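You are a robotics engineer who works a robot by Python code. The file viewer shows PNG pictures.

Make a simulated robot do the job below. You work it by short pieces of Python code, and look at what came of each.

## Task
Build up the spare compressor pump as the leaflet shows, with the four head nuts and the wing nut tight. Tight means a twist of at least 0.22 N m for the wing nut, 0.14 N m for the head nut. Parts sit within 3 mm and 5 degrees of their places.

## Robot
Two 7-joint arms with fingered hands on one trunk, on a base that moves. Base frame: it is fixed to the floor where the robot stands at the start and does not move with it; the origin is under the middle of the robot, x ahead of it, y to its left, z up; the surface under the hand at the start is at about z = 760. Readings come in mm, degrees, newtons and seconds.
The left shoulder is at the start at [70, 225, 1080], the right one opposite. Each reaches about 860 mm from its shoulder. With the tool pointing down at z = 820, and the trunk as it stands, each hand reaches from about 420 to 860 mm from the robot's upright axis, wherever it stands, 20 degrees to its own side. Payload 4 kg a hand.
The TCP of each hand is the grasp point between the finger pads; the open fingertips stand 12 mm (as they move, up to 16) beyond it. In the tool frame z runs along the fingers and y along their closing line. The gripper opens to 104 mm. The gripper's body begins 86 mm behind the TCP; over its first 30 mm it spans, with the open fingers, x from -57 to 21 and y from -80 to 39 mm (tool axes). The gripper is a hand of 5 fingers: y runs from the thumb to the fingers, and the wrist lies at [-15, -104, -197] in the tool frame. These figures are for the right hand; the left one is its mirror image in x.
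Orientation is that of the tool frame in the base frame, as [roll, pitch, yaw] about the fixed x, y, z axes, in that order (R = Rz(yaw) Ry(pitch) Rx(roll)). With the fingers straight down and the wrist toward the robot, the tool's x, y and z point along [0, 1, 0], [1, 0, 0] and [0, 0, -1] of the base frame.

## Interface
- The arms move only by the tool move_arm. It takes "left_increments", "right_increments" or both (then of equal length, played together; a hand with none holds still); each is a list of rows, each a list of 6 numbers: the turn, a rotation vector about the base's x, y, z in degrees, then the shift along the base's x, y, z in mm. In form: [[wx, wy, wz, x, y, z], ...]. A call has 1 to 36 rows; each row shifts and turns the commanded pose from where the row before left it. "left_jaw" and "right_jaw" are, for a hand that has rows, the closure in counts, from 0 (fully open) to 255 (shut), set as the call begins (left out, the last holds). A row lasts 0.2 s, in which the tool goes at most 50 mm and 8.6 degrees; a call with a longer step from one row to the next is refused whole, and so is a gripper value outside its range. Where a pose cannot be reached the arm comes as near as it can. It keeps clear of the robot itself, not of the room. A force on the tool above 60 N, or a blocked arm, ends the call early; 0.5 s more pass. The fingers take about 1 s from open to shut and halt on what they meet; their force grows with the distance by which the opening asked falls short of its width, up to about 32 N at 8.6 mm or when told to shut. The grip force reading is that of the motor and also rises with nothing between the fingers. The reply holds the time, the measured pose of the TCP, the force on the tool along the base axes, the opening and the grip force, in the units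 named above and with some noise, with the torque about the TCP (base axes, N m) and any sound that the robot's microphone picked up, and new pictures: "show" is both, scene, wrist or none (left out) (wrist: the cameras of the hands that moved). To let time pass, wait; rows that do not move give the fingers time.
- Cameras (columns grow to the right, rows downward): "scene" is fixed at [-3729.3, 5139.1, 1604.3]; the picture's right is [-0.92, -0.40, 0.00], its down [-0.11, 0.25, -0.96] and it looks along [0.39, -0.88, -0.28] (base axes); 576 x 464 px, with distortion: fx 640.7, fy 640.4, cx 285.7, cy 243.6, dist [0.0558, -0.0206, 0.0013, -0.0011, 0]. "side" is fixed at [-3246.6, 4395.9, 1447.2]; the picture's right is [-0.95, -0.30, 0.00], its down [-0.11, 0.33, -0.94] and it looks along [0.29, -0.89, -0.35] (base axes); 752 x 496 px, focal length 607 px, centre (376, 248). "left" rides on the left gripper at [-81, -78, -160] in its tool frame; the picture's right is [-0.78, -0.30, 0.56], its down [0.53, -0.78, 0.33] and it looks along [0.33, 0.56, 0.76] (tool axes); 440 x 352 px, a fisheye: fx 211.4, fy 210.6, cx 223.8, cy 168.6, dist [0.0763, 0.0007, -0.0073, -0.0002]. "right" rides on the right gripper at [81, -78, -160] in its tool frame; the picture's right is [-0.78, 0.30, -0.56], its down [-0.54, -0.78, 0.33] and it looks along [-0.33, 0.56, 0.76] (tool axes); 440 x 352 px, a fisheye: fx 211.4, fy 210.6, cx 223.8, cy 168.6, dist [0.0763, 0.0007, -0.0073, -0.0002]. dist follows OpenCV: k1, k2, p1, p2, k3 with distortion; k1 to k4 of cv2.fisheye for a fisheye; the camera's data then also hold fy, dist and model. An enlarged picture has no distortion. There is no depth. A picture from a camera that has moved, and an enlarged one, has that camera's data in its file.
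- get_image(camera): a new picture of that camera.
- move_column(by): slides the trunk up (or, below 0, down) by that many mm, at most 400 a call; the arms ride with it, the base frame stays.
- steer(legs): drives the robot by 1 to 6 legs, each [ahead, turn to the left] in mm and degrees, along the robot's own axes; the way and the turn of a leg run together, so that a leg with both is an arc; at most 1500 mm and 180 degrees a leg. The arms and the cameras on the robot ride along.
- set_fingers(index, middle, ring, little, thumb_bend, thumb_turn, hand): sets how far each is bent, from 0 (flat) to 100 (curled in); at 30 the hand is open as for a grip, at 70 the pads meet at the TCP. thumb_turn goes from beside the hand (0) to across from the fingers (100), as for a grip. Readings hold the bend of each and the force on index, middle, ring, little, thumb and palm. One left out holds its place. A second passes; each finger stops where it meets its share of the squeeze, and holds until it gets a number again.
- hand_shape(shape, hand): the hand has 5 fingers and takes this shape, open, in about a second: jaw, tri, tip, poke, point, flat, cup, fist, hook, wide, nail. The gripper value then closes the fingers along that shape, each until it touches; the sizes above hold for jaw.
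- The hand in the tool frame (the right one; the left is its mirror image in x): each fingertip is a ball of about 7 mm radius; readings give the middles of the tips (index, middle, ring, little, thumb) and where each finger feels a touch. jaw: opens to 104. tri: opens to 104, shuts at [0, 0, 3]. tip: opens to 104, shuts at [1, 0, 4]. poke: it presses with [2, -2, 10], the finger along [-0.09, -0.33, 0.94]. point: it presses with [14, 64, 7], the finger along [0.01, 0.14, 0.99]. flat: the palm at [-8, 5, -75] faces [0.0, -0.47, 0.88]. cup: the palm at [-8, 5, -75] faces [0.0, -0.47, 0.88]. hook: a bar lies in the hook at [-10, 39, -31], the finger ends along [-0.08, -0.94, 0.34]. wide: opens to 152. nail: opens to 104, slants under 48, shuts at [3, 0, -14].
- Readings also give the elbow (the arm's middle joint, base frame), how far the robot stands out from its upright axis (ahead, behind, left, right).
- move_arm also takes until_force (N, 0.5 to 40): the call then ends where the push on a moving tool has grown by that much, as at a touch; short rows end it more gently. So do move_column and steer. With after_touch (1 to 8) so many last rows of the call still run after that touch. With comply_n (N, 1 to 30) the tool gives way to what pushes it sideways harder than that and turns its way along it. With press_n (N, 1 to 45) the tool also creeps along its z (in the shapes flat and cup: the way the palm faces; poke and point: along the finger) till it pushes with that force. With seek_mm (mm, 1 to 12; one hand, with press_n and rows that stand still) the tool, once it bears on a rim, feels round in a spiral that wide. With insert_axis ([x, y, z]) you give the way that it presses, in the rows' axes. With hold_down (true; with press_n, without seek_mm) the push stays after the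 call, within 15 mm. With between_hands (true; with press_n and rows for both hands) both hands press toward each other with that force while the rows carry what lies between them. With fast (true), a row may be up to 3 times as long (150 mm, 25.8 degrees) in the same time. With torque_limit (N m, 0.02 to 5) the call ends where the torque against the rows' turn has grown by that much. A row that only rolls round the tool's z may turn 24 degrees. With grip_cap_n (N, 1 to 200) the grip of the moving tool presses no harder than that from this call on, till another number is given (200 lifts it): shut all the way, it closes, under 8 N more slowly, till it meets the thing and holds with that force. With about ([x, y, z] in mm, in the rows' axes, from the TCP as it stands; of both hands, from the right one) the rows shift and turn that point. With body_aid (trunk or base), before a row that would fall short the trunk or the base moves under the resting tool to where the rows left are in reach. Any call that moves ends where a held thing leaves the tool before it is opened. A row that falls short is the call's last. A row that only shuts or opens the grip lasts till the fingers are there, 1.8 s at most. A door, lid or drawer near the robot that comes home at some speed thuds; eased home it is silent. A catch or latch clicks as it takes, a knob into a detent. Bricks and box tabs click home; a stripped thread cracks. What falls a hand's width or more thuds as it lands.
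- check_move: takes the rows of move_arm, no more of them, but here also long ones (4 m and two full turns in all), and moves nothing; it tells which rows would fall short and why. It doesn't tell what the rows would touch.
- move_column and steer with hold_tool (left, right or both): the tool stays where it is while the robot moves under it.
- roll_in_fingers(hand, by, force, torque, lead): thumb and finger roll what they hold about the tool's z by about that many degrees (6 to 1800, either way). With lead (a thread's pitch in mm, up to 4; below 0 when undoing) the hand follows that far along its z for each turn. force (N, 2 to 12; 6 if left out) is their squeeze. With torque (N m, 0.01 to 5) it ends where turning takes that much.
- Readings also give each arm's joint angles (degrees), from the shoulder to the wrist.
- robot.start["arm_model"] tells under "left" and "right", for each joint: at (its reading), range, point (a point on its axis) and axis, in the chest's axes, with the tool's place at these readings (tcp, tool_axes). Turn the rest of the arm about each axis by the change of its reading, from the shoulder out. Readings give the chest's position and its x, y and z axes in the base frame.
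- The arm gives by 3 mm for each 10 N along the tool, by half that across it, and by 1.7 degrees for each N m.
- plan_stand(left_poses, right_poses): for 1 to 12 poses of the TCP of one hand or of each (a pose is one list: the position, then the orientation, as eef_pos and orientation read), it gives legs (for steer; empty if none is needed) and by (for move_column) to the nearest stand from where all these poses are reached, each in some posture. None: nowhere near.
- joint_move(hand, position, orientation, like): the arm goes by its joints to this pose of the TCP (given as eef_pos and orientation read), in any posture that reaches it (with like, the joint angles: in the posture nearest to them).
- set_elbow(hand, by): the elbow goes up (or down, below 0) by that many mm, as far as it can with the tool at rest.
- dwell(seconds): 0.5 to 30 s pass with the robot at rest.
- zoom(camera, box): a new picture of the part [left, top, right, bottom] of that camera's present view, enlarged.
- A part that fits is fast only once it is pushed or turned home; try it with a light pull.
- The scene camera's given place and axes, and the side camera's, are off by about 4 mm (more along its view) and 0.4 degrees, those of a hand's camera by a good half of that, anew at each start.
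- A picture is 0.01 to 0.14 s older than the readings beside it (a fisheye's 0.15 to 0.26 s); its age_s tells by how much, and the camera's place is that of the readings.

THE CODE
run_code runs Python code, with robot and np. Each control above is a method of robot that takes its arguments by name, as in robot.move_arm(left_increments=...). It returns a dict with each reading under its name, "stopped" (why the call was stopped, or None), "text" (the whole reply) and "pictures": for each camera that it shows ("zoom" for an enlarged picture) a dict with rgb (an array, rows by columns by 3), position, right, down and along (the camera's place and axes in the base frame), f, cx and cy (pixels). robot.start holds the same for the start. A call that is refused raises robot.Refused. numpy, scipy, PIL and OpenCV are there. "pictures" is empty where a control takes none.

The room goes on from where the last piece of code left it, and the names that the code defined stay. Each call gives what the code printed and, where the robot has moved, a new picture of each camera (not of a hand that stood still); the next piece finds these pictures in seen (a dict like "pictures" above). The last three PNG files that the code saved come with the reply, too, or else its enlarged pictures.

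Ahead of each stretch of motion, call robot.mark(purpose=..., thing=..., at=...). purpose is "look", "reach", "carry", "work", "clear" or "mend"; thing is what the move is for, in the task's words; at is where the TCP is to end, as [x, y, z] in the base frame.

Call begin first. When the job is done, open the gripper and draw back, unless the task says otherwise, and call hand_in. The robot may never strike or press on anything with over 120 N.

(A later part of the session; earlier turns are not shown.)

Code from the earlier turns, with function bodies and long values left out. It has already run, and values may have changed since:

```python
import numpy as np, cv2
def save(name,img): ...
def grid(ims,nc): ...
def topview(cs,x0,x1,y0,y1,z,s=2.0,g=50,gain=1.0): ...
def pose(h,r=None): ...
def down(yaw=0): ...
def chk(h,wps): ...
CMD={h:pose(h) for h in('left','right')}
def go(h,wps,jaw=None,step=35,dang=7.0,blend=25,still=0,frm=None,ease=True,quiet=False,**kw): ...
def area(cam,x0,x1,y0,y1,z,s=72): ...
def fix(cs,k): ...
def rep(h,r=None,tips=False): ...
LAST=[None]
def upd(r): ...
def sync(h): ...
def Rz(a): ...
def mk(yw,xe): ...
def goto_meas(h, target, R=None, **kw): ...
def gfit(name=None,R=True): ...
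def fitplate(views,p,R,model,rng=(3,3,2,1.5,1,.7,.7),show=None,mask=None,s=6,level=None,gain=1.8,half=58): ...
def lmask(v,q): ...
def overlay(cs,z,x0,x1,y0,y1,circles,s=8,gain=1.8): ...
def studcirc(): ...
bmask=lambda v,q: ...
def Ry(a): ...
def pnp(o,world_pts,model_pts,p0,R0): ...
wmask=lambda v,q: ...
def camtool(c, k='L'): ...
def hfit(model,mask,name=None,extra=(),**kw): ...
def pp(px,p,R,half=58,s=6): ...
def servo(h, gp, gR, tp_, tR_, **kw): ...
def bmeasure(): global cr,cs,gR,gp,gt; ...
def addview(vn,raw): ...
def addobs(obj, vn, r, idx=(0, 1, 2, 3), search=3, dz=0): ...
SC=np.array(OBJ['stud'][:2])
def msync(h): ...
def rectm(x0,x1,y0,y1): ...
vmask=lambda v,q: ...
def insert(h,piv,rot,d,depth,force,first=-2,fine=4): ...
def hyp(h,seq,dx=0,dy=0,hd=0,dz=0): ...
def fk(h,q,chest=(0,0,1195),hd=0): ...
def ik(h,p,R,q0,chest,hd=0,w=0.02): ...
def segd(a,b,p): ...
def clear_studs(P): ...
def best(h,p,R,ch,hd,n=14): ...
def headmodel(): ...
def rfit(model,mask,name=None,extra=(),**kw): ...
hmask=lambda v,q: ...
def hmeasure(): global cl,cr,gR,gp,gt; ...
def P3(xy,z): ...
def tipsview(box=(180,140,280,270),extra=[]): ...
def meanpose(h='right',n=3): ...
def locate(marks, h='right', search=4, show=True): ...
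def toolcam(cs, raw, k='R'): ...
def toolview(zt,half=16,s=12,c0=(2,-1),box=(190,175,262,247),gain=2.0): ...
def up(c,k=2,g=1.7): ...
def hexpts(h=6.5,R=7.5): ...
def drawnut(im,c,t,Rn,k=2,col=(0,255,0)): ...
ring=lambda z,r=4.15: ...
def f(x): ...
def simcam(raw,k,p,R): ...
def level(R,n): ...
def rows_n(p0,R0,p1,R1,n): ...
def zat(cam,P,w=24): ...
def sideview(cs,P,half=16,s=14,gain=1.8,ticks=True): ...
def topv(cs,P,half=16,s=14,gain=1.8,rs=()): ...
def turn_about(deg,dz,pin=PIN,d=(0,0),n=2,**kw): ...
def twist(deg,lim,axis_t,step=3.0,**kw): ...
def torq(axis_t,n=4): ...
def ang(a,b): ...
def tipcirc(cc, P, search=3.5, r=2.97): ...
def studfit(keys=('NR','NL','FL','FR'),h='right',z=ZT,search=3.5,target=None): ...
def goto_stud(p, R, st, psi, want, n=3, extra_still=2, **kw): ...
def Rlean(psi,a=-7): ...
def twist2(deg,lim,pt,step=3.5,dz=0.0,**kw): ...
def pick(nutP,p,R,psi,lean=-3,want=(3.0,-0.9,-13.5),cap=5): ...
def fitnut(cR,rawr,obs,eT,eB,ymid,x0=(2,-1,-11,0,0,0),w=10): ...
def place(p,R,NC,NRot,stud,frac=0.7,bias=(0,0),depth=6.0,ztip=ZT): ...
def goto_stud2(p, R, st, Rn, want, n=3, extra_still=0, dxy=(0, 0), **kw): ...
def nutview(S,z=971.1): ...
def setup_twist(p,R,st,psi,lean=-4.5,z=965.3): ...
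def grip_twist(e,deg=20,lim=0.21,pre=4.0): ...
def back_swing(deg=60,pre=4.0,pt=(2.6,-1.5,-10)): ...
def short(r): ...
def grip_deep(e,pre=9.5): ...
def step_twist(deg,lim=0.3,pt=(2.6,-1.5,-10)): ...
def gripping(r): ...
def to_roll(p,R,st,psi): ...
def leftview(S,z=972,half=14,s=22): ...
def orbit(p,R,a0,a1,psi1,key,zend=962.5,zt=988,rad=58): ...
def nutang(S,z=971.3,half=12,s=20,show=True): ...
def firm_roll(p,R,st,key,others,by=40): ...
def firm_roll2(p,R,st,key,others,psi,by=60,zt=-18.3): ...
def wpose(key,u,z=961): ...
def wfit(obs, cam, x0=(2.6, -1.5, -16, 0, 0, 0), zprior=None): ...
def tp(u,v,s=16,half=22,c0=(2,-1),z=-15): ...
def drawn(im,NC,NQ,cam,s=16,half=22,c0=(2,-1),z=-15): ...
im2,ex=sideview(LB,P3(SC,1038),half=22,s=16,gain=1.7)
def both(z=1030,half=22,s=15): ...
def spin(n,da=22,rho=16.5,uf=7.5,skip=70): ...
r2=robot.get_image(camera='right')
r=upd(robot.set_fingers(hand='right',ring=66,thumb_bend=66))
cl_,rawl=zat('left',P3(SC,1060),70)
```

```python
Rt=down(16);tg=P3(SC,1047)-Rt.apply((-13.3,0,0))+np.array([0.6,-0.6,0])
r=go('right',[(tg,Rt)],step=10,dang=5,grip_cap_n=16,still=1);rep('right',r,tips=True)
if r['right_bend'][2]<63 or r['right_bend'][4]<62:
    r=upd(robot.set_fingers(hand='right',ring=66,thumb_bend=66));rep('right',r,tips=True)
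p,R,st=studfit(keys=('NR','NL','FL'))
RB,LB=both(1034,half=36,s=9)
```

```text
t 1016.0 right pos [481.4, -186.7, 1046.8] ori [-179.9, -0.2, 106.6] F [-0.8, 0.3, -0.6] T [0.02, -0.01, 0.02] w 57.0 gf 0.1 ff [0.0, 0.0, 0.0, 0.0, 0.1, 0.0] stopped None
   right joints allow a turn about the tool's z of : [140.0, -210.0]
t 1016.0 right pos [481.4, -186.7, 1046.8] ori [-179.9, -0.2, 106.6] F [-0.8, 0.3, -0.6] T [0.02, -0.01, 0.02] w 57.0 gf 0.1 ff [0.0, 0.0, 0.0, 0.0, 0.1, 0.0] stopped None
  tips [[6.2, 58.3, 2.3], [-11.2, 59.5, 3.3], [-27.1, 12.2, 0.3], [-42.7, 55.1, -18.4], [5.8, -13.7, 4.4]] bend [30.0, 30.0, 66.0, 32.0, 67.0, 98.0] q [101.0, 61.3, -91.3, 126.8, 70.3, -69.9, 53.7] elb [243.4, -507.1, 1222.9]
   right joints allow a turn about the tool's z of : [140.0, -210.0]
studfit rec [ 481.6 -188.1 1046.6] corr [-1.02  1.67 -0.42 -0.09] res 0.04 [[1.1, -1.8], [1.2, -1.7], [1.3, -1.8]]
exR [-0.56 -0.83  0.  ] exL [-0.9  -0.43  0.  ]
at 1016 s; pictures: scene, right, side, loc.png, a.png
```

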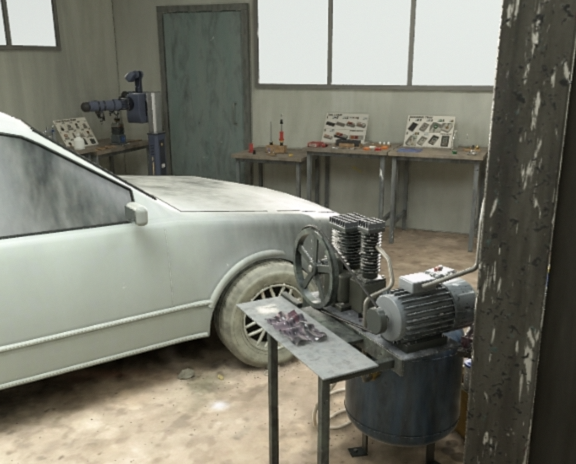

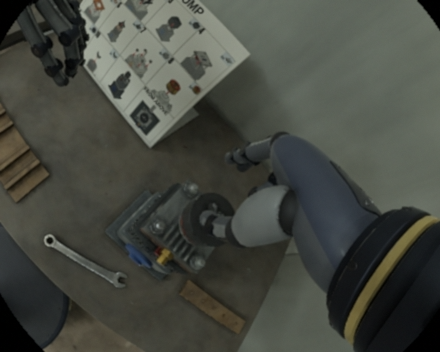

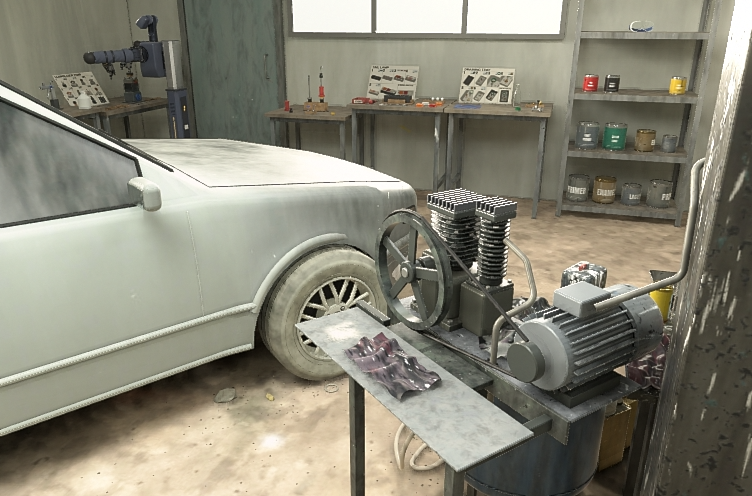

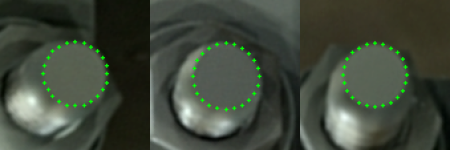

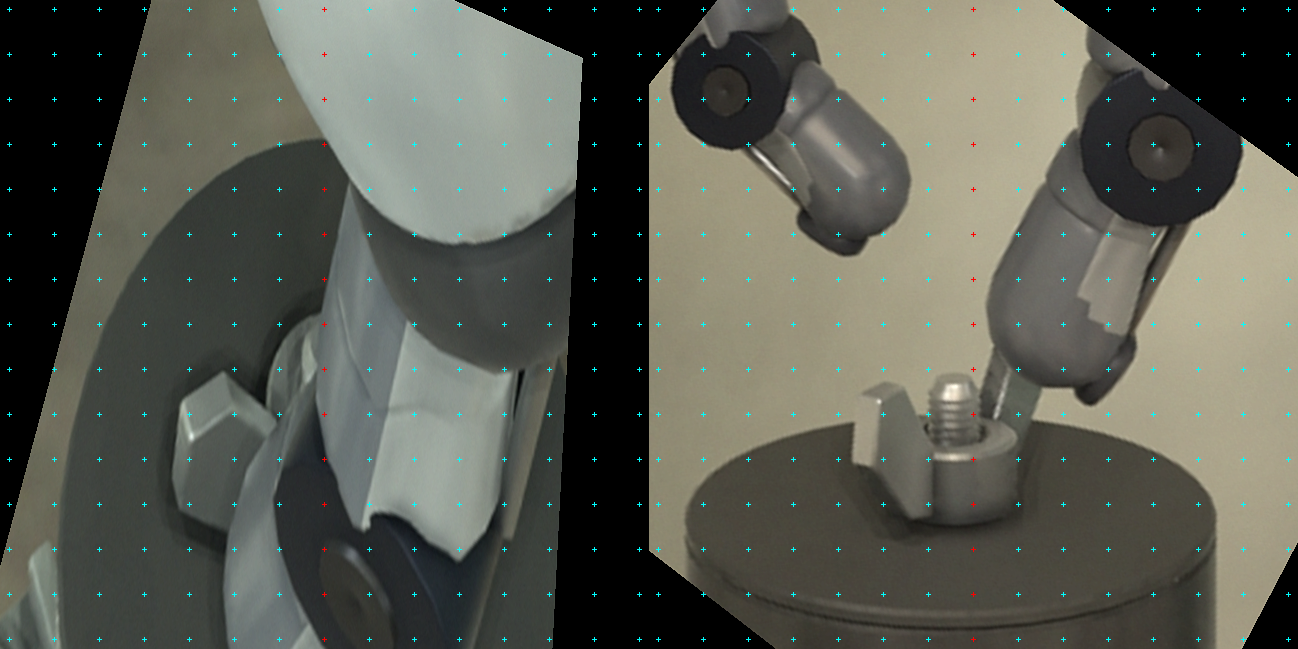

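```python
r=upd(robot.set_fingers(hand='right',ring=69,thumb_bend=70,thumb_turn=100));rep('right',r,tips=True)
t=np.array(r['right_fingertips']);print('mid',(t[2]+t[4])/2,'rho',np.linalg.norm((t[2]-t[4])[:2])/2)
p,R,st=studfit(keys=('NR','NL','FL'))
for k in(2,4): 
    P=p+R.apply(t[k]);print(k,(P[:2]-SC).round(1),P[2].round(1),'exL',((P-P3(SC,0))@ex).round(1))
RB,LB=both(1034,half=36,s=9)
```

```text
t 1017.1 right pos [481.4, -186.6, 1046.7] ori [-179.9, -0.2, 106.6] F [-0.3, 0.1, -0.2] T [0.04, -0.01, -0.04] w 50.2 gf 0.0 ff [0.0, 0.1, 0.0, 0.0, 0.1, 0.0] stopped None
  tips [[6.2, 58.3, 2.3], [-11.2, 59.5, 3.3], [-28.3, 9.7, 0.6], [-42.7, 55.1, -18.4], [0.7, -6.5, 2.2]] bend [30.0, 30.0, 69.0, 32.0, 72.0, 100.0] q [101.0, 61.2, -91.3, 126.8, 70.4, -69.8, 53.6] elb [243.4, -507.1, 1222.9]
   right_mean force : [-0.07, 0.04, 0.02]
mid [-13.8   1.6   1.4] rho 16.60903368652132
studfit rec [ 481.7 -188.1 1046.6] corr [-0.82  1.67 -0.39 -0.09] res 0.04 [[0.9, -1.8], [1.0, -1.7], [1.1, -1.8]]
2 [12.5 -9.8] 1045.4 exL -7.1
4 [-11.2  13.4] 1044.0 exL 4.4
exR [-0.56 -0.83  0.  ] exL [-0.9  -0.43  0.  ]
at 1017 s; pictures: scene, right, side, loc.png, a.png
```

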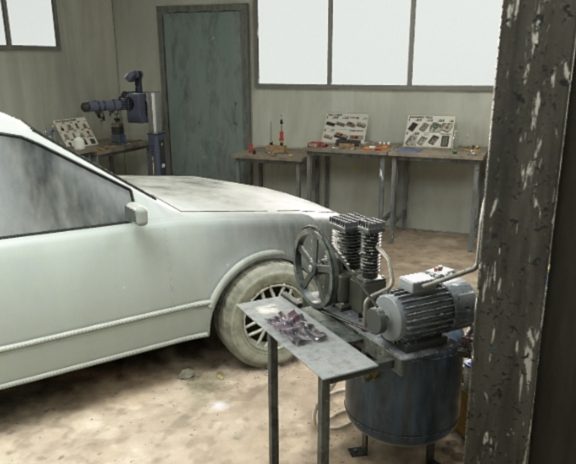

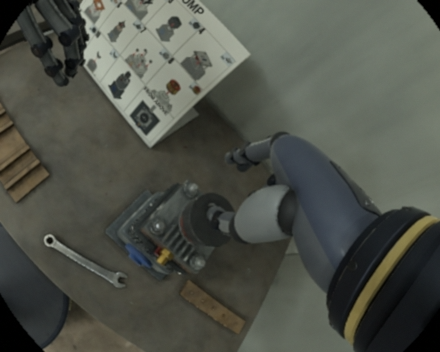

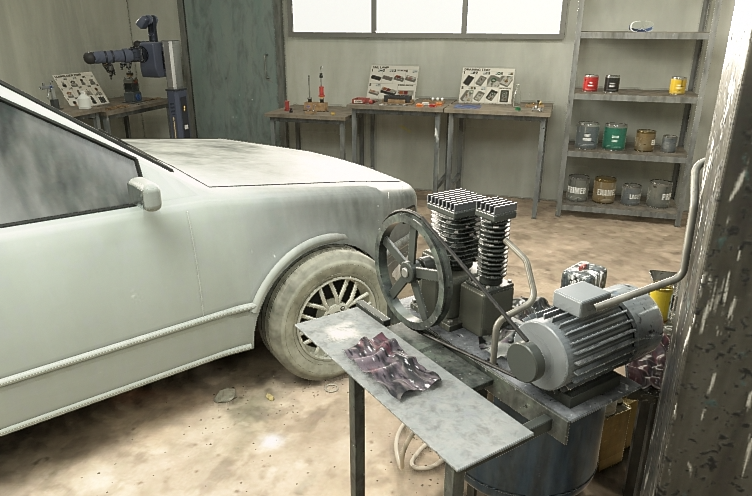

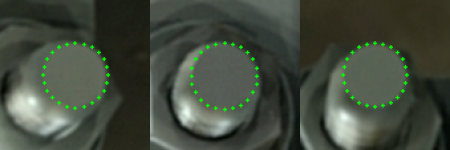

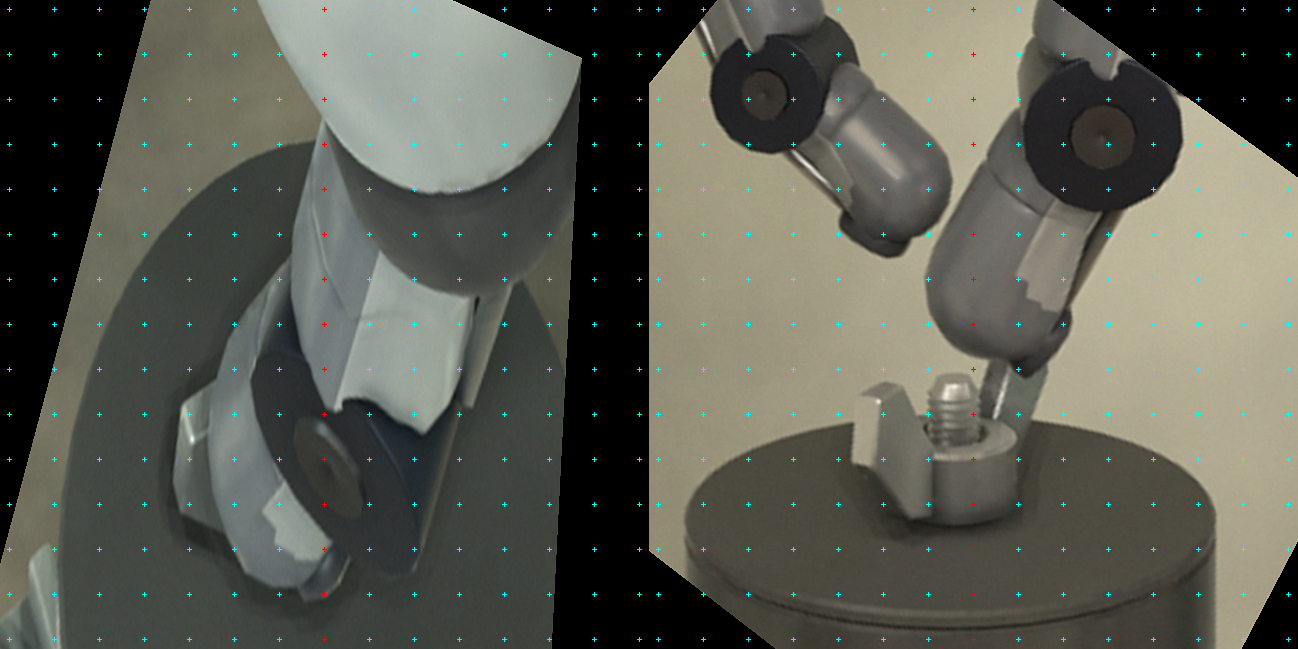

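```python
AX=(-13.8,1.3,1.4)
rows=[[0,0,0,-0.5,-0.9,-3.],[0,0,0,-0.5,-0.9,-4.],[0,0,0,0,0,-4.],[0,0,0,0,0,-3.5],[0,0,0,0,0,-2.5]]
r=upd(robot.move_arm(right_increments=rows,until_force=3));rep('right',r)
if not r['stopped']:
    robot.mark(purpose='work',thing='wing nut',at=[497.,-192.,1029.])
    r=twist2(75,0.2,AX,step=3.5)
    torq(AX,3)
RB,LB=both(1026,half=36,s=9)
```

```text
t 1018.5 right pos [481.0, -187.6, 1029.1] ori [-179.9, -0.2, 106.6] F [0.1, -0.6, 0.2] T [-0.02, 0.01, 0.0] w 50.2 gf 0.1 ff [0.0, 0.1, 0.0, 0.0, 0.0, 0.0] stopped None
   right joints allow a turn about the tool's z of : [120.0, -210.0]
t 1023.4 right pos [495.8, -192.1, 1030.6] ori [179.9, -0.1, 31.6] F [-1.9, 1.3, 0.3] T [0.0, -0.01, 0.02] w 49.6 gf 2.5 ff [0.0, 0.0, 1.0, 0.0, 3.5, 0.1] stopped None
  tips [[6.2, 58.3, 2.3], [-11.2, 59.5, 3.3], [-27.7, 9.5, 1.2], [-43.0, 57.0, -19.1], [-0.6, -5.9, 3.7]] bend [30.0, 30.0, 68.0, 30.0, 73.0, 100.0] q [108.2, 36.0, -104.1, 114.7, 75.1, -107.0, 132.4] elb [332.6, -406.9, 1270.7]
   right_touch : [None, None, [-28.5, 4.1, 1.3], None, [2.0, 0.4, 2.9]]
   right joints allow a turn about the tool's z of : [50.0, -280.0]
torque about the stud [0.069 0.028 0.108] mean 0.068 F [-4.61  2.7  -0.66] [0.1, 0.1, 1.3, 0.0, 2.3, 0.1]
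exR [-0.95  0.3   0.  ] exL [-0.9  -0.43  0.  ]
at 1025 s; pictures: scene, right, side, a.png
```

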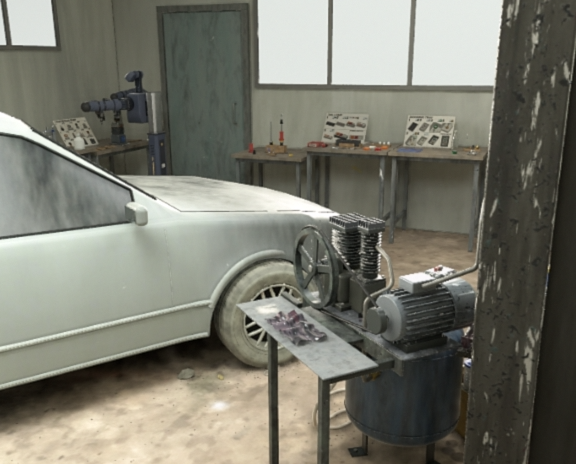

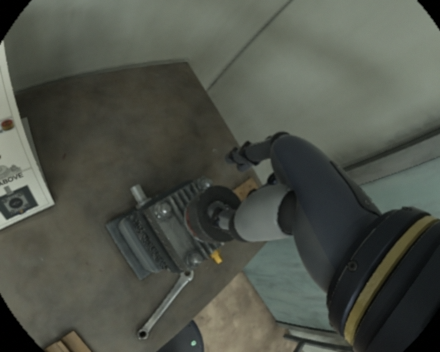

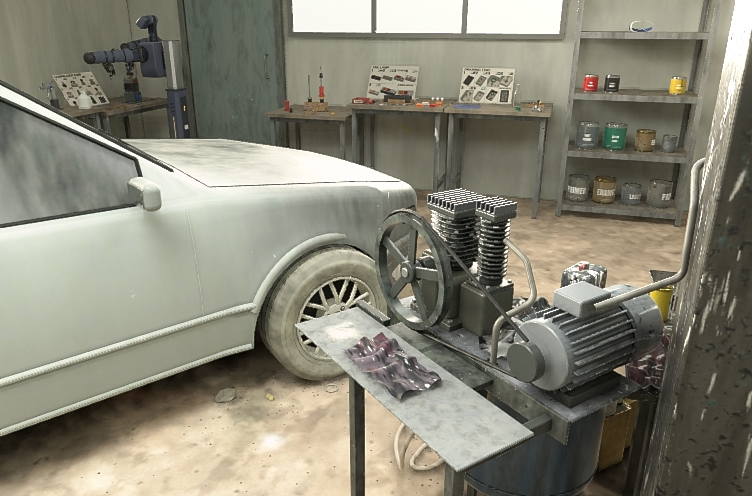

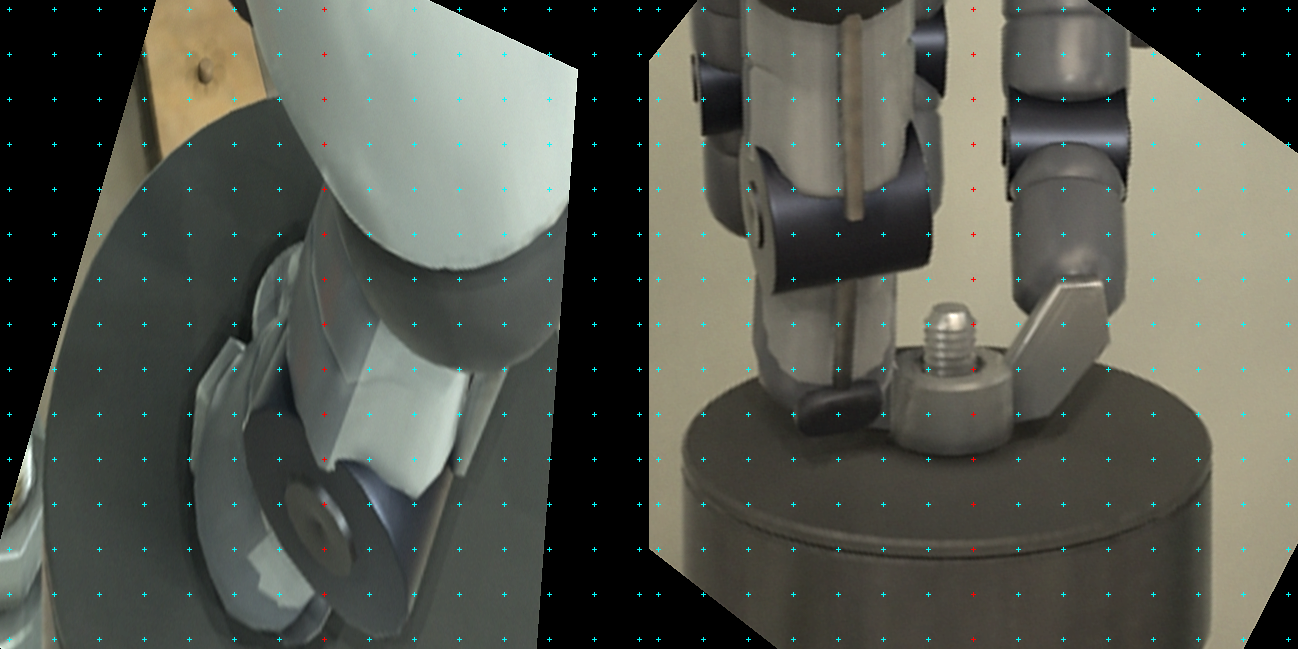

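```python
p,R=pose('right');ab=R.apply(AX)
rows=[[0.,0.,-3.5,-0.08,0.06,-0.12]]*10
r=upd(robot.move_arm(right_increments=rows,about=[float(x) for x in ab],torque_limit=0.2));rep('right',r,tips=True)
def tq(n=3):
    T=[];Fs=[];ff=[]
    for i in range(n):
        r=upd(robot.dwell(seconds=0.5));p,R=pose('right',r);a=R.apply([AX[0],AX[1],0])/1000
        F=np.array(r['right_mean force']);T.append(r['right_torque'][2]-np.cross(a,F)[2]);Fs.append(F);ff.append(r['right_finger forces'])
    print('Tz',np.round(T,3),'mean',np.mean(T).round(3),'F',np.round(Fs,1).tolist(),'ff',np.mean(ff,0).round(1),'touch',r.get('right_touch'));return np.mean(T)
tq(2)
RB,LB=both(1026,half=36,s=9)
```

```text
t 1027.5 right pos [498.7, -199.4, 1028.3] ori [179.8, 0.2, 0.1] F [-2.6, 2.6, 0.0] T [0.02, 0.1, 0.18] w 51.8 gf 6.1 ff [0.0, 0.1, 5.2, 0.0, 7.3, 0.1] stopped stopped in row 10 (right hand): the held thing left the tool; the commanded pose is now the measured one
  tips [[6.2, 58.3, 2.3], [-11.2, 59.5, 3.3], [-27.2, 8.5, 1.7], [-43.0, 57.0, -19.1], [-0.3, -9.4, 3.2]] bend [30.0, 30.0, 69.0, 30.0, 70.0, 100.0] q [117.0, 26.1, -118.9, 101.3, 96.6, -104.8, 155.7] elb [343.5, -352.7, 1322.6]
   right_touch : [None, None, [-27.8, 4.7, 1.0], None, [1.0, -3.5, 2.5]]
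   right joints allow a turn about the tool's z of : [40.0, -310.0]
   stopped in row 10 (right hand) : the held thing left the tool; the commanded pose is now the measured one
Tz [0.163 0.003] mean 0.083 F [[-3.1, 2.8, 0.8], [-0.3, 0.2, 0.1]] ff [0.  0.  2.  0.  3.6 0. ] touch [None, None, None, None, [0.3, -2.8, 3.2]]
exR [-0.63  0.77  0.  ] exL [-0.9  -0.43  0.  ]
at 1028 s; pictures: scene, right, side, a.png
```

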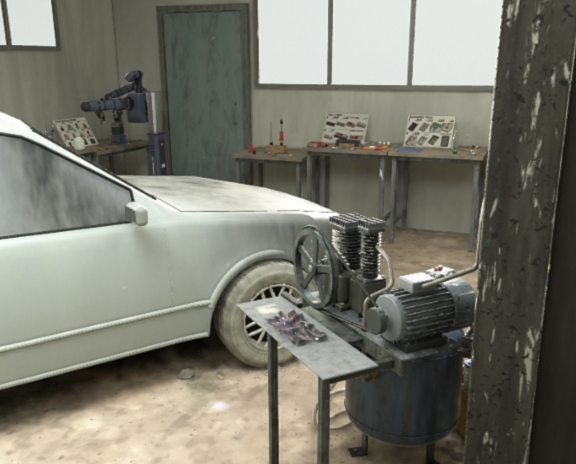

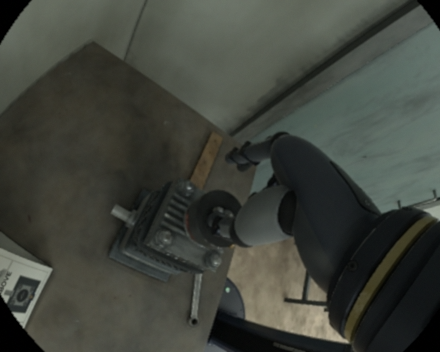

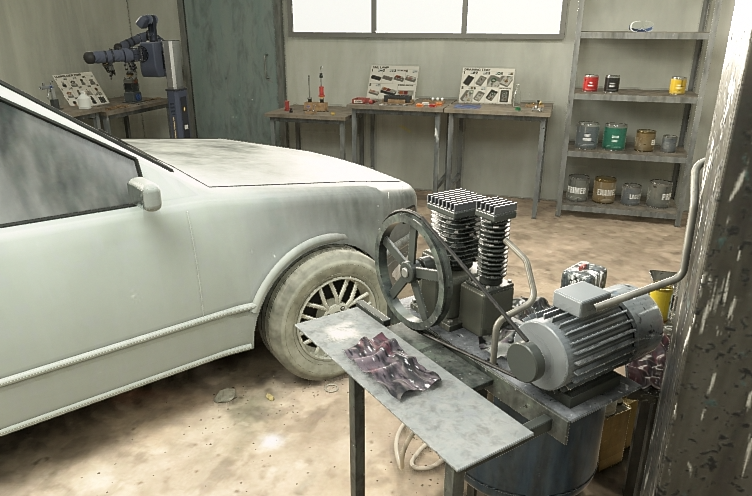

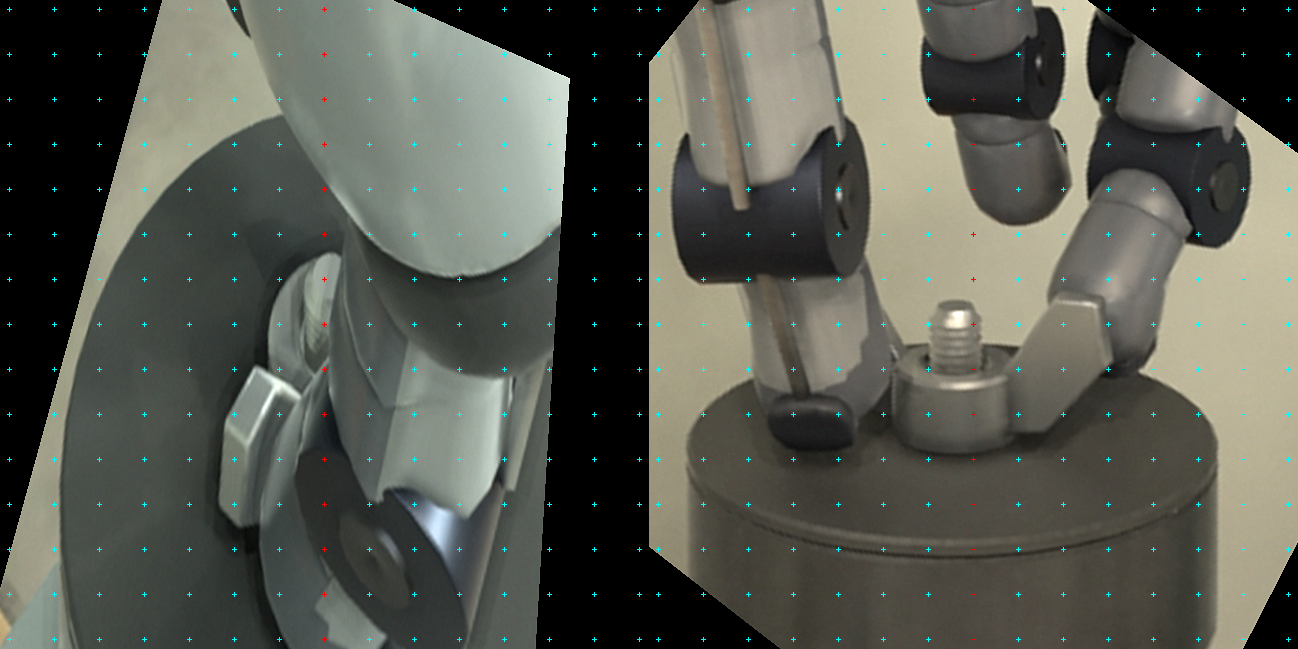

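```python
rep('right',LAST[0],tips=True)
print([l for l in LAST[0]['text'].split('\n') if not l.startswith('left')])
save('a.png',topv(RB,P3(SC,1031),half=24,s=12,gain=1.6))
```

```text
t 1028.5 right pos [499.2, -200.5, 1028.1] ori [179.9, 0.1, -0.1] F [-1.1, 1.0, 0.2] T [-0.02, 0.02, 0.0] w 52.8 gf 0.8 ff [0.1, 0.0, 0.1, 0.1, 1.3, 0.0] stopped None
  tips [[6.2, 58.3, 2.3], [-11.2, 59.5, 3.3], [-26.7, 9.8, 0.8], [-43.0, 57.0, -19.1], [-0.5, -10.0, 3.2]] bend [30.0, 30.0, 69.0, 30.0, 69.0, 100.0] q [117.0, 26.2, -118.9, 101.4, 96.6, -104.8, 155.9] elb [343.5, -352.7, 1322.6]
   right_mean force : [-0.33, 0.16, 0.14]
   right_touch : [None, None, None, None, [0.3, -2.8, 3.2]]
['time: 1028.5', 'right_eef_pos: [499.2, -200.5, 1028.1]', 'right_orientation: [179.9, 0.1, -0.1]', 'right_contact_force: [-1.1, 1.0, 0.2]', 'right_mean force: [-0.33, 0.16, 0.14]', 'right_torque: [-0.02, 0.02, 0.0]', 'right_grip_width: 52.8', 'right_grip_force: 0.8', 'right_shape: fingers', 'right_bend: [30.0, 30.0, 69.0, 30.0, 69.0, 100.0]', 'right_finger forces: [0.1, 0.0, 0.1, 0.1, 1.3, 0.0]', 'right_fingertips: [[6.2, 58.3, 2.3], [-11.2, 59.5, 3.3], [-26.7, 9.8, 0.8], [-43.0, 57.0, -19.1], [-0.5, -10.0, 3.2]]', 'right_touch: [-, -, -, -, [0.3, -2.8, 3.2]]', 'right_joint angles: [117.0, 26.2, -118.9, 101.4, 96.6, -104.8, 155.9]', 'right_elbow: [343.5, -352.7, 1322.6]', 'trunk travel left (down, up): [-687.0, 253.0]', 'robot x, y, heading: [-2.5, 2.1, -0.1]', 'stands out: [535.0, 270.0, 554.0, 429.0]', 'chest position: [-3.0, -0.6, 1192.4]', 'chest axes: [[1.0, -0.0011, -0.0001], [0.0011, 1.0, 0.0001], [0.0001, -0.0001, 1.0]]']
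at 1028 s; pictures: a.png
```

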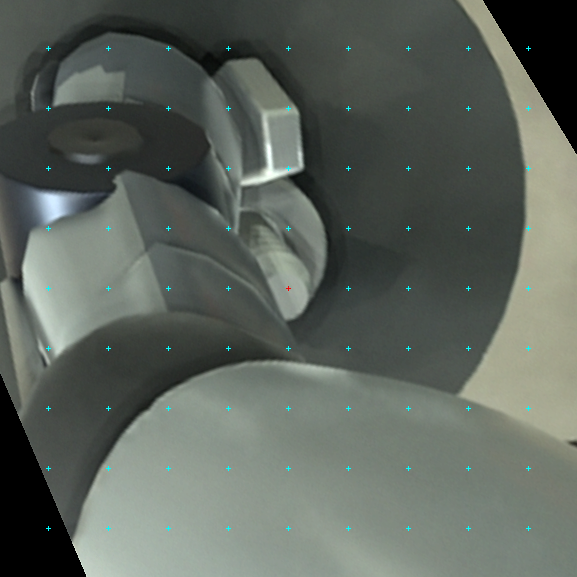

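```python
p,R=pose('right');AX=(-13.6,0.0,1.5);ab=R.apply(AX)
Q_=Rz(-27);print(chk('right',[(p+ab-Q_.apply(ab),Q_*R)])['text'][:120])
rows=[[0.,0.,-3.0,0,0,0]]*9
r=upd(robot.move_arm(right_increments=rows,about=[float(x) for x in ab],torque_limit=0.3));rep('right',r,tips=True)
tq(2)
RB,LB=both(1026,half=36,s=9)
save('b.png',topv(RB,P3(SC,1031),half=24,s=12,gain=1.6))
```

```text
every row is in reach
right fingertips at the last pose, as now bent (base frame): [[476.0, -262.0, 1026.0], [461.0, -25
t 1029.2 right pos [498.2, -197.4, 1028.6] ori [179.9, 0.2, 0.0] F [-0.4, 1.3, 0.0] T [0.03, -0.02, 0.04] w 50.3 gf 2.4 ff [0.1, 0.0, 1.4, 0.1, 3.3, 0.0] stopped stopped in row 1 (right hand): the held thing left the tool; the commanded pose is now the measured one
  tips [[6.2, 58.3, 2.3], [-11.2, 59.5, 3.3], [-28.2, 9.6, 1.2], [-43.0, 57.0, -19.1], [-0.7, -7.3, 1.4]] bend [30.0, 30.0, 68.0, 30.0, 71.0, 100.0] q [116.8, 26.0, -118.8, 101.2, 96.6, -104.8, 156.0] elb [343.0, -353.7, 1319.7]
   right_touch : [None, None, [-29.3, 5.2, 2.1], None, [0.9, -0.9, 1.6]]
   right joints allow a turn about the tool's z of : [40.0, -310.0]
   stopped in row 1 (right hand) : the held thing left the tool; the commanded pose is now the measured one
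Tz [0.081 0.09 ] mean 0.085 F [[-0.3, 0.0, 0.2], [-0.5, 0.7, -0.0]] ff [0.  0.  2.8 0.  3.5 0. ] touch [None, None, [-26.6, 4.3, -0.4], None, [-0.1, -1.9, 2.4]]
exR [-0.64  0.77  0.  ] exL [-0.9  -0.43  0.  ]
at 1030 s; pictures: scene, side, a.png, b.png
```

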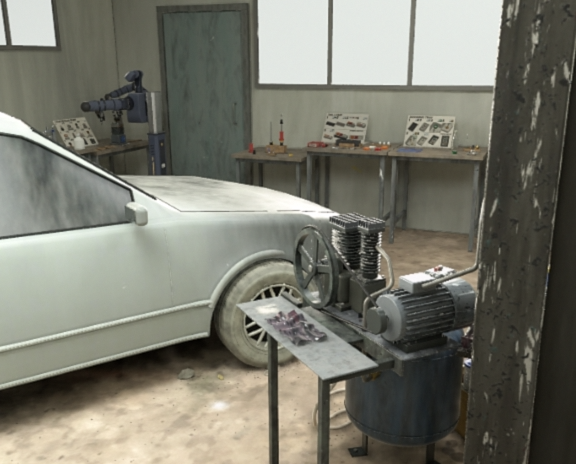

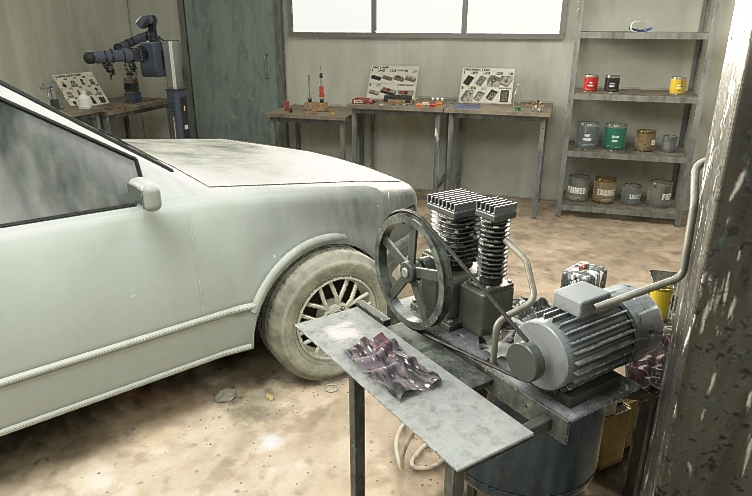

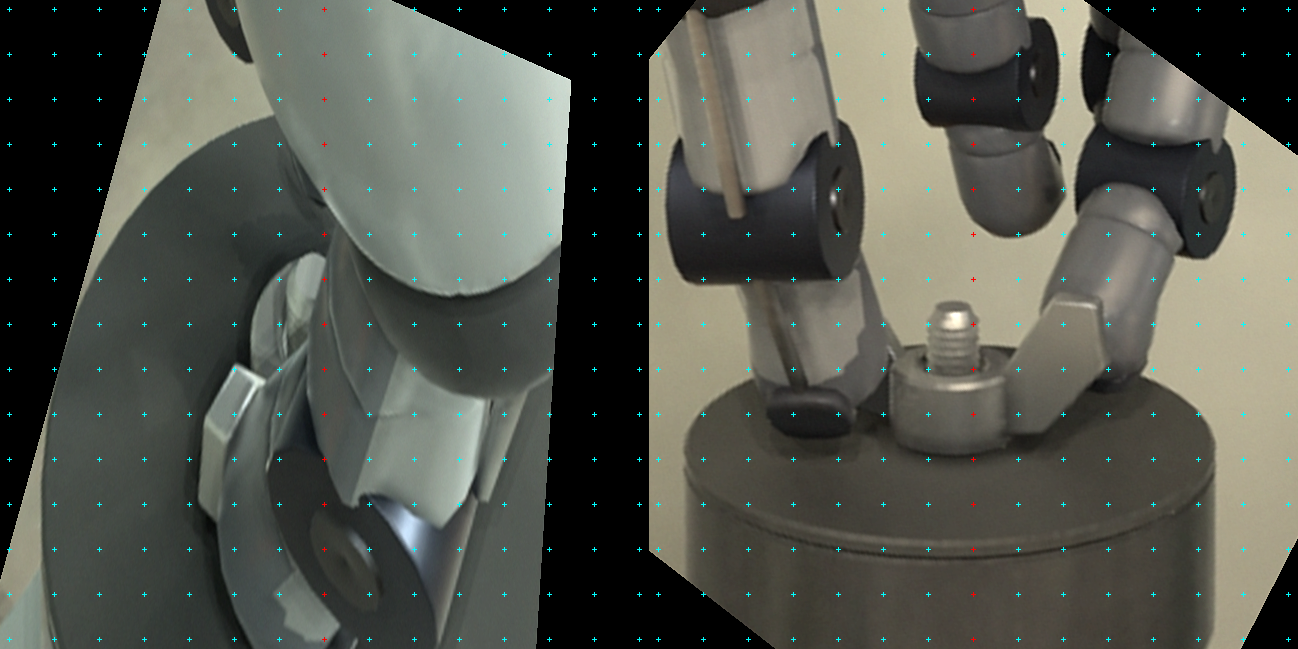

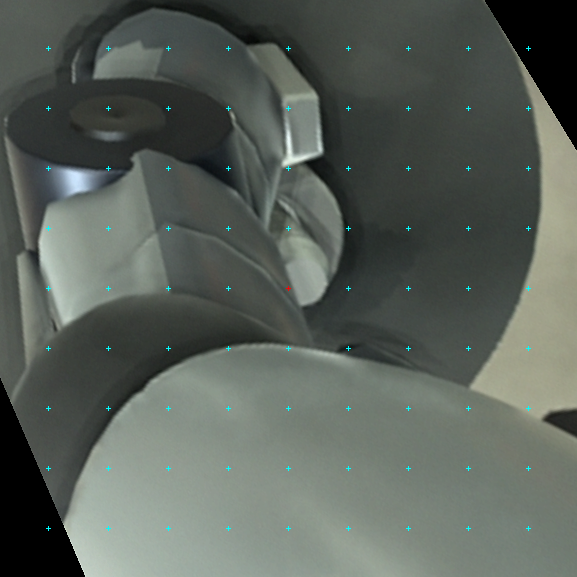

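```python
p,R=pose('right');ab=R.apply(AX)
rows=[[0.,0.,-3.0,0,0,0]]*8
r=upd(robot.move_arm(right_increments=rows,about=[float(x) for x in ab],torque_limit=0.25,grip_cap_n=200));rep('right',r,tips=True)
tq(2)
RB,LB=both(1026,half=36,s=9)
save('b.png',topv(RB,P3(SC,1031),half=24,s=12,gain=1.6))
```

```text
t 1032.2 right pos [497.5, -203.6, 1028.3] ori [179.9, 0.1, -23.6] F [1.2, 0.6, 0.9] T [0.01, 0.06, 0.25] w 51.5 gf 8.4 ff [0.0, 0.0, 7.9, 0.0, 8.8, 0.1] stopped None
  tips [[6.2, 58.3, 2.3], [-11.2, 59.5, 3.3], [-27.2, 9.9, 2.3], [-43.0, 57.0, -19.1], [0.6, -7.6, 2.6]] bend [30.0, 30.0, 67.0, 30.0, 71.0, 100.0] q [119.5, 21.5, -126.2, 91.6, 112.2, -104.0, 169.5] elb [344.8, -330.3, 1336.0]
   right_touch : [None, None, [-28.9, 5.4, 1.9], None, [1.7, -3.3, 3.1]]
   right joints allow a turn about the tool's z of : [20.0, -340.0]
Tz [0.304 0.306] mean 0.305 F [[0.6, 0.9, 0.8], [0.8, 0.9, 0.8]] ff [ 0.   0.   9.9  0.  11.1  0. ] touch [None, None, [-27.8, 4.2, 0.8], None, [1.8, -1.8, 3.5]]
exR [-0.29  0.96  0.  ] exL [-0.9  -0.43  0.  ]
at 1033 s; pictures: scene, right, side, a.png, b.png
```

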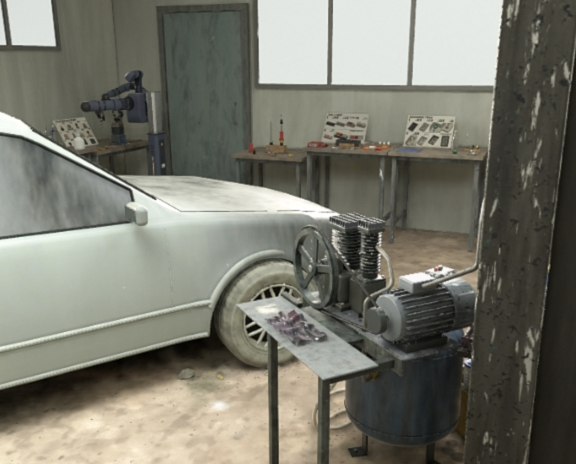

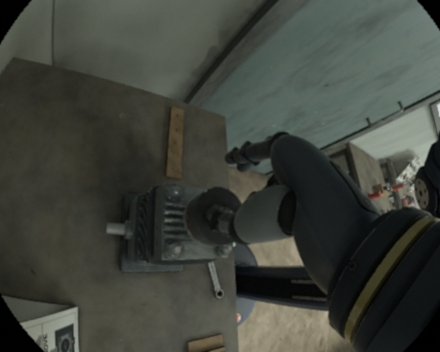

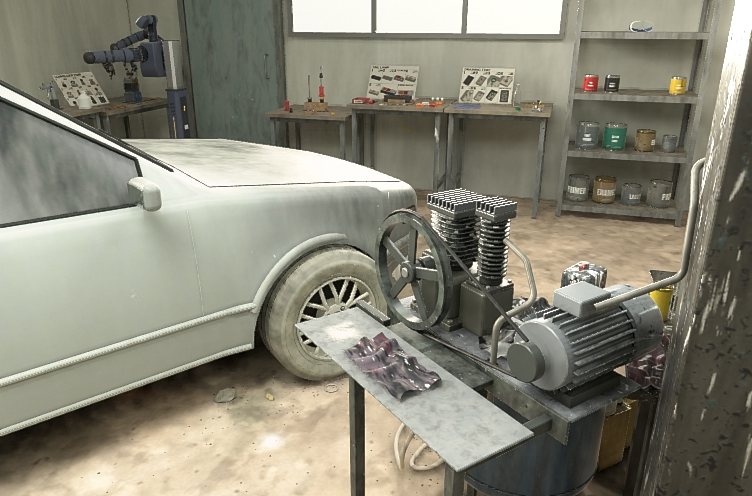

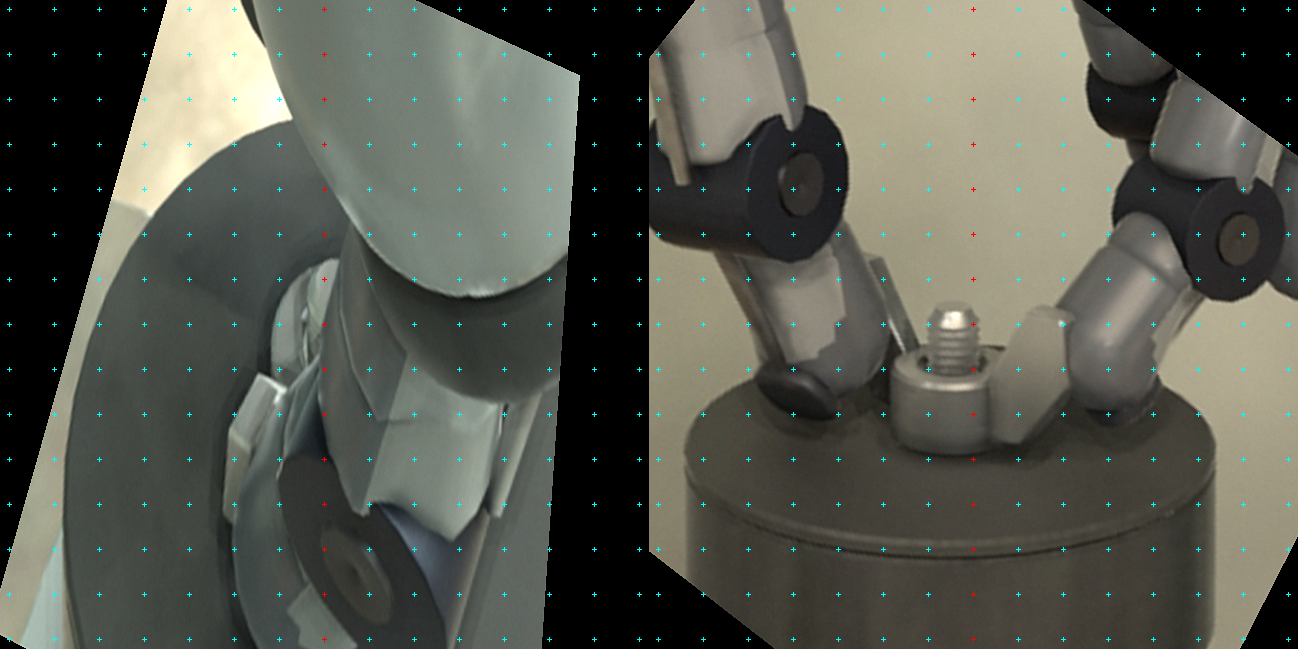

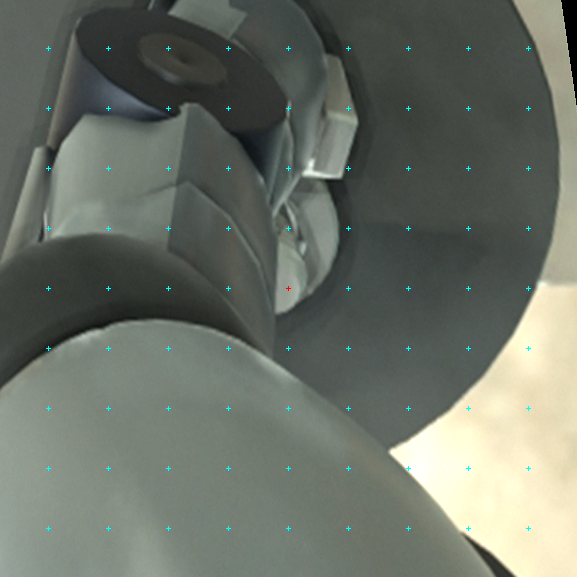

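```python
a0=sideview(LB,P3(SC,1026),half=22,s=14,gain=1.6)[0]
tq(2);rep('right',LAST[0],tips=True)
cl_,rawl=zat('left',P3(SC,1026),34);a1=sideview(fix([cl_],'L'),P3(SC,1026),half=22,s=14,gain=1.6)[0]
save('a.png',grid([a0,a1],2))
p,R=pose('right')
w=[(p+[0,0,35],R),((492,-225,1085),down(-75)),((480,-330,1090),down(-15)),((470,-400,1070),down(15))]
print(chk('right',w)['text'][:300])
```

```text
Tz [0.332 0.325] mean 0.329 F [[0.6, 0.7, 0.3], [0.5, 1.0, 0.4]] ff [ 0.   0.   9.9  0.  11.   0. ] touch [None, None, [-27.6, 4.0, 0.7], None, [2.0, -2.6, 2.6]]
t 1034.3 right pos [495.8, -204.2, 1028.6] ori [179.9, 0.1, -23.6] F [0.4, 1.1, 0.7] T [0.01, 0.03, 0.31] w 50.9 gf 10.2 ff [0.0, 0.1, 9.9, 0.0, 11.0, 0.1] stopped None
  tips [[6.2, 58.3, 2.3], [-11.2, 59.5, 3.3], [-28.5, 8.2, 0.8], [-43.0, 57.0, -19.1], [0.6, -7.6, 2.6]] bend [30.0, 30.0, 69.0, 30.0, 71.0, 100.0] q [119.5, 21.6, -126.2, 91.8, 112.1, -103.9, 169.6] elb [345.1, -331.5, 1333.9]
   right_mean force : [0.52, 0.99, 0.45]
   right_touch : [None, None, [-27.6, 4.0, 0.7], None, [2.0, -2.6, 2.6]]
every row is in reach
right fingertips at the last pose, as now bent (base frame): [[526.0, -381.0, 1067.0], [531.0, -397.0, 1066.0], [486.0, -426.0, 1069.0], [537.0, -429.0, 1089.0], [463.0, -402.0, 1067.0]]
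at 1034 s; pictures: scene, side, a.png
```

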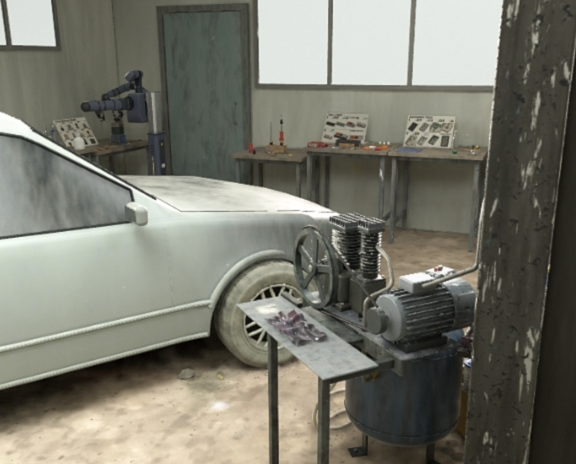

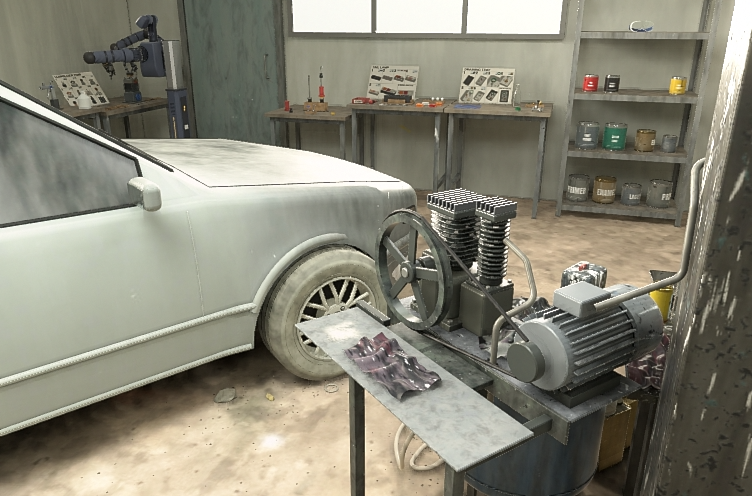

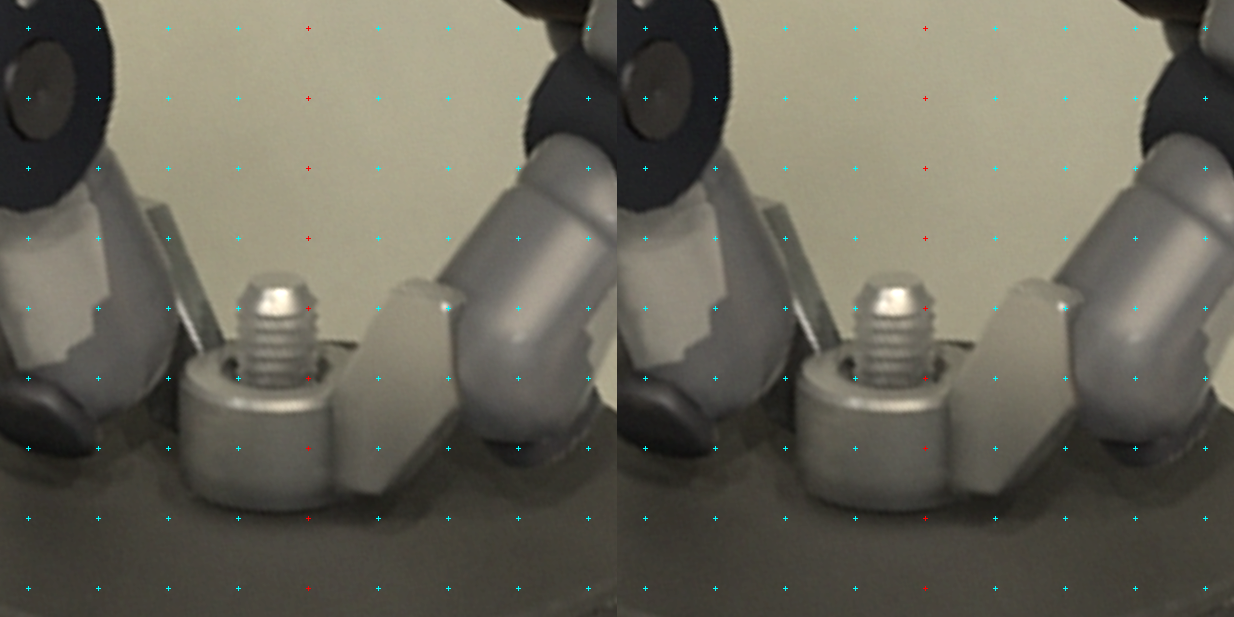

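```python
sync('right');p,R=CMD['right']
w=[(p+[0,0,45],R),((520,-228,1098),down(-70)),((565,-275,1110),down(-15)),((585,-295,1112),down(20))]
t_=chk('right',w)['text'];print(t_[:60])
robot.mark(purpose='clear',thing='wing nut',at=[585.,-295.,1112.])
r=upd(robot.move_arm(right_increments=[[0,0,0,0,0,0.7],[0,0,0,0,0,3.],[0,0,0,0,0,8.]],right_jaw=0));rep('right',r,tips=True);sync('right')
if t_.startswith('every'):
    r=go('right',w,step=30,dang=8,blend=14,still=2)
p,R,st=studfit()
TE=fix(area('right',425,546,-262,-140,[965,1030]),'R')
save('a.png',topview(TE,420,552,-268,-135,971,s=7,g=0,gain=1.5))
cl_,rawl=zat('left',P3(SC,900),150);save('b.png',(cl_['rgb']*1.5).clip(0,255))
```

```text
every row is in reach
right fingertips at the last pose, as 
t 1035.4 right pos [495.4, -204.8, 1040.3] ori [179.9, 0.0, -24.1] F [-0.7, 1.1, 0.3] T [0.0, 0.0, 0.0] w 95.4 gf 0.0 ff [0.0, 0.0, 0.0, 0.1, 0.0, 0.1] stopped None
  tips [[6.1, 59.0, 2.9], [-11.2, 59.5, 3.3], [-28.5, 41.7, 2.1], [-43.0, 57.0, -19.1], [-0.6, -49.2, 3.8]] bend [30.0, 30.0, 43.0, 30.0, 35.0, 98.0] q [120.4, 21.8, -125.8, 91.5, 112.8, -105.2, 169.4] elb [345.1, -335.0, 1338.1]
   right joints allow a turn about the tool's z of : [20.0, -340.0]
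t 1040.1 right pos [587.6, -295.3, 1111.5] ori [-179.9, 0.3, 110.2] F [0.8, 0.2, 0.3] T [0.0, 0.03, 0.0] w 101.8 gf 0.1 ff [0.1, 0.0, 0.1, 0.0, 0.1, 0.0] stopped None
   right_mean force : [0.38, -0.36, -0.15]
   right joints allow a turn about the tool's z of : [160.0, -110.0]
studfit rec [ 587.  -296.8 1111.6] corr [-0.15  2.77 -0.32  0.12] res 0.03 [[0.2, -2.8], [0.0, -2.8], [0.1, -2.6], [0.3, -2.7]]
at 1040 s; pictures: scene, right, side, loc.png, a.png, b.png
```

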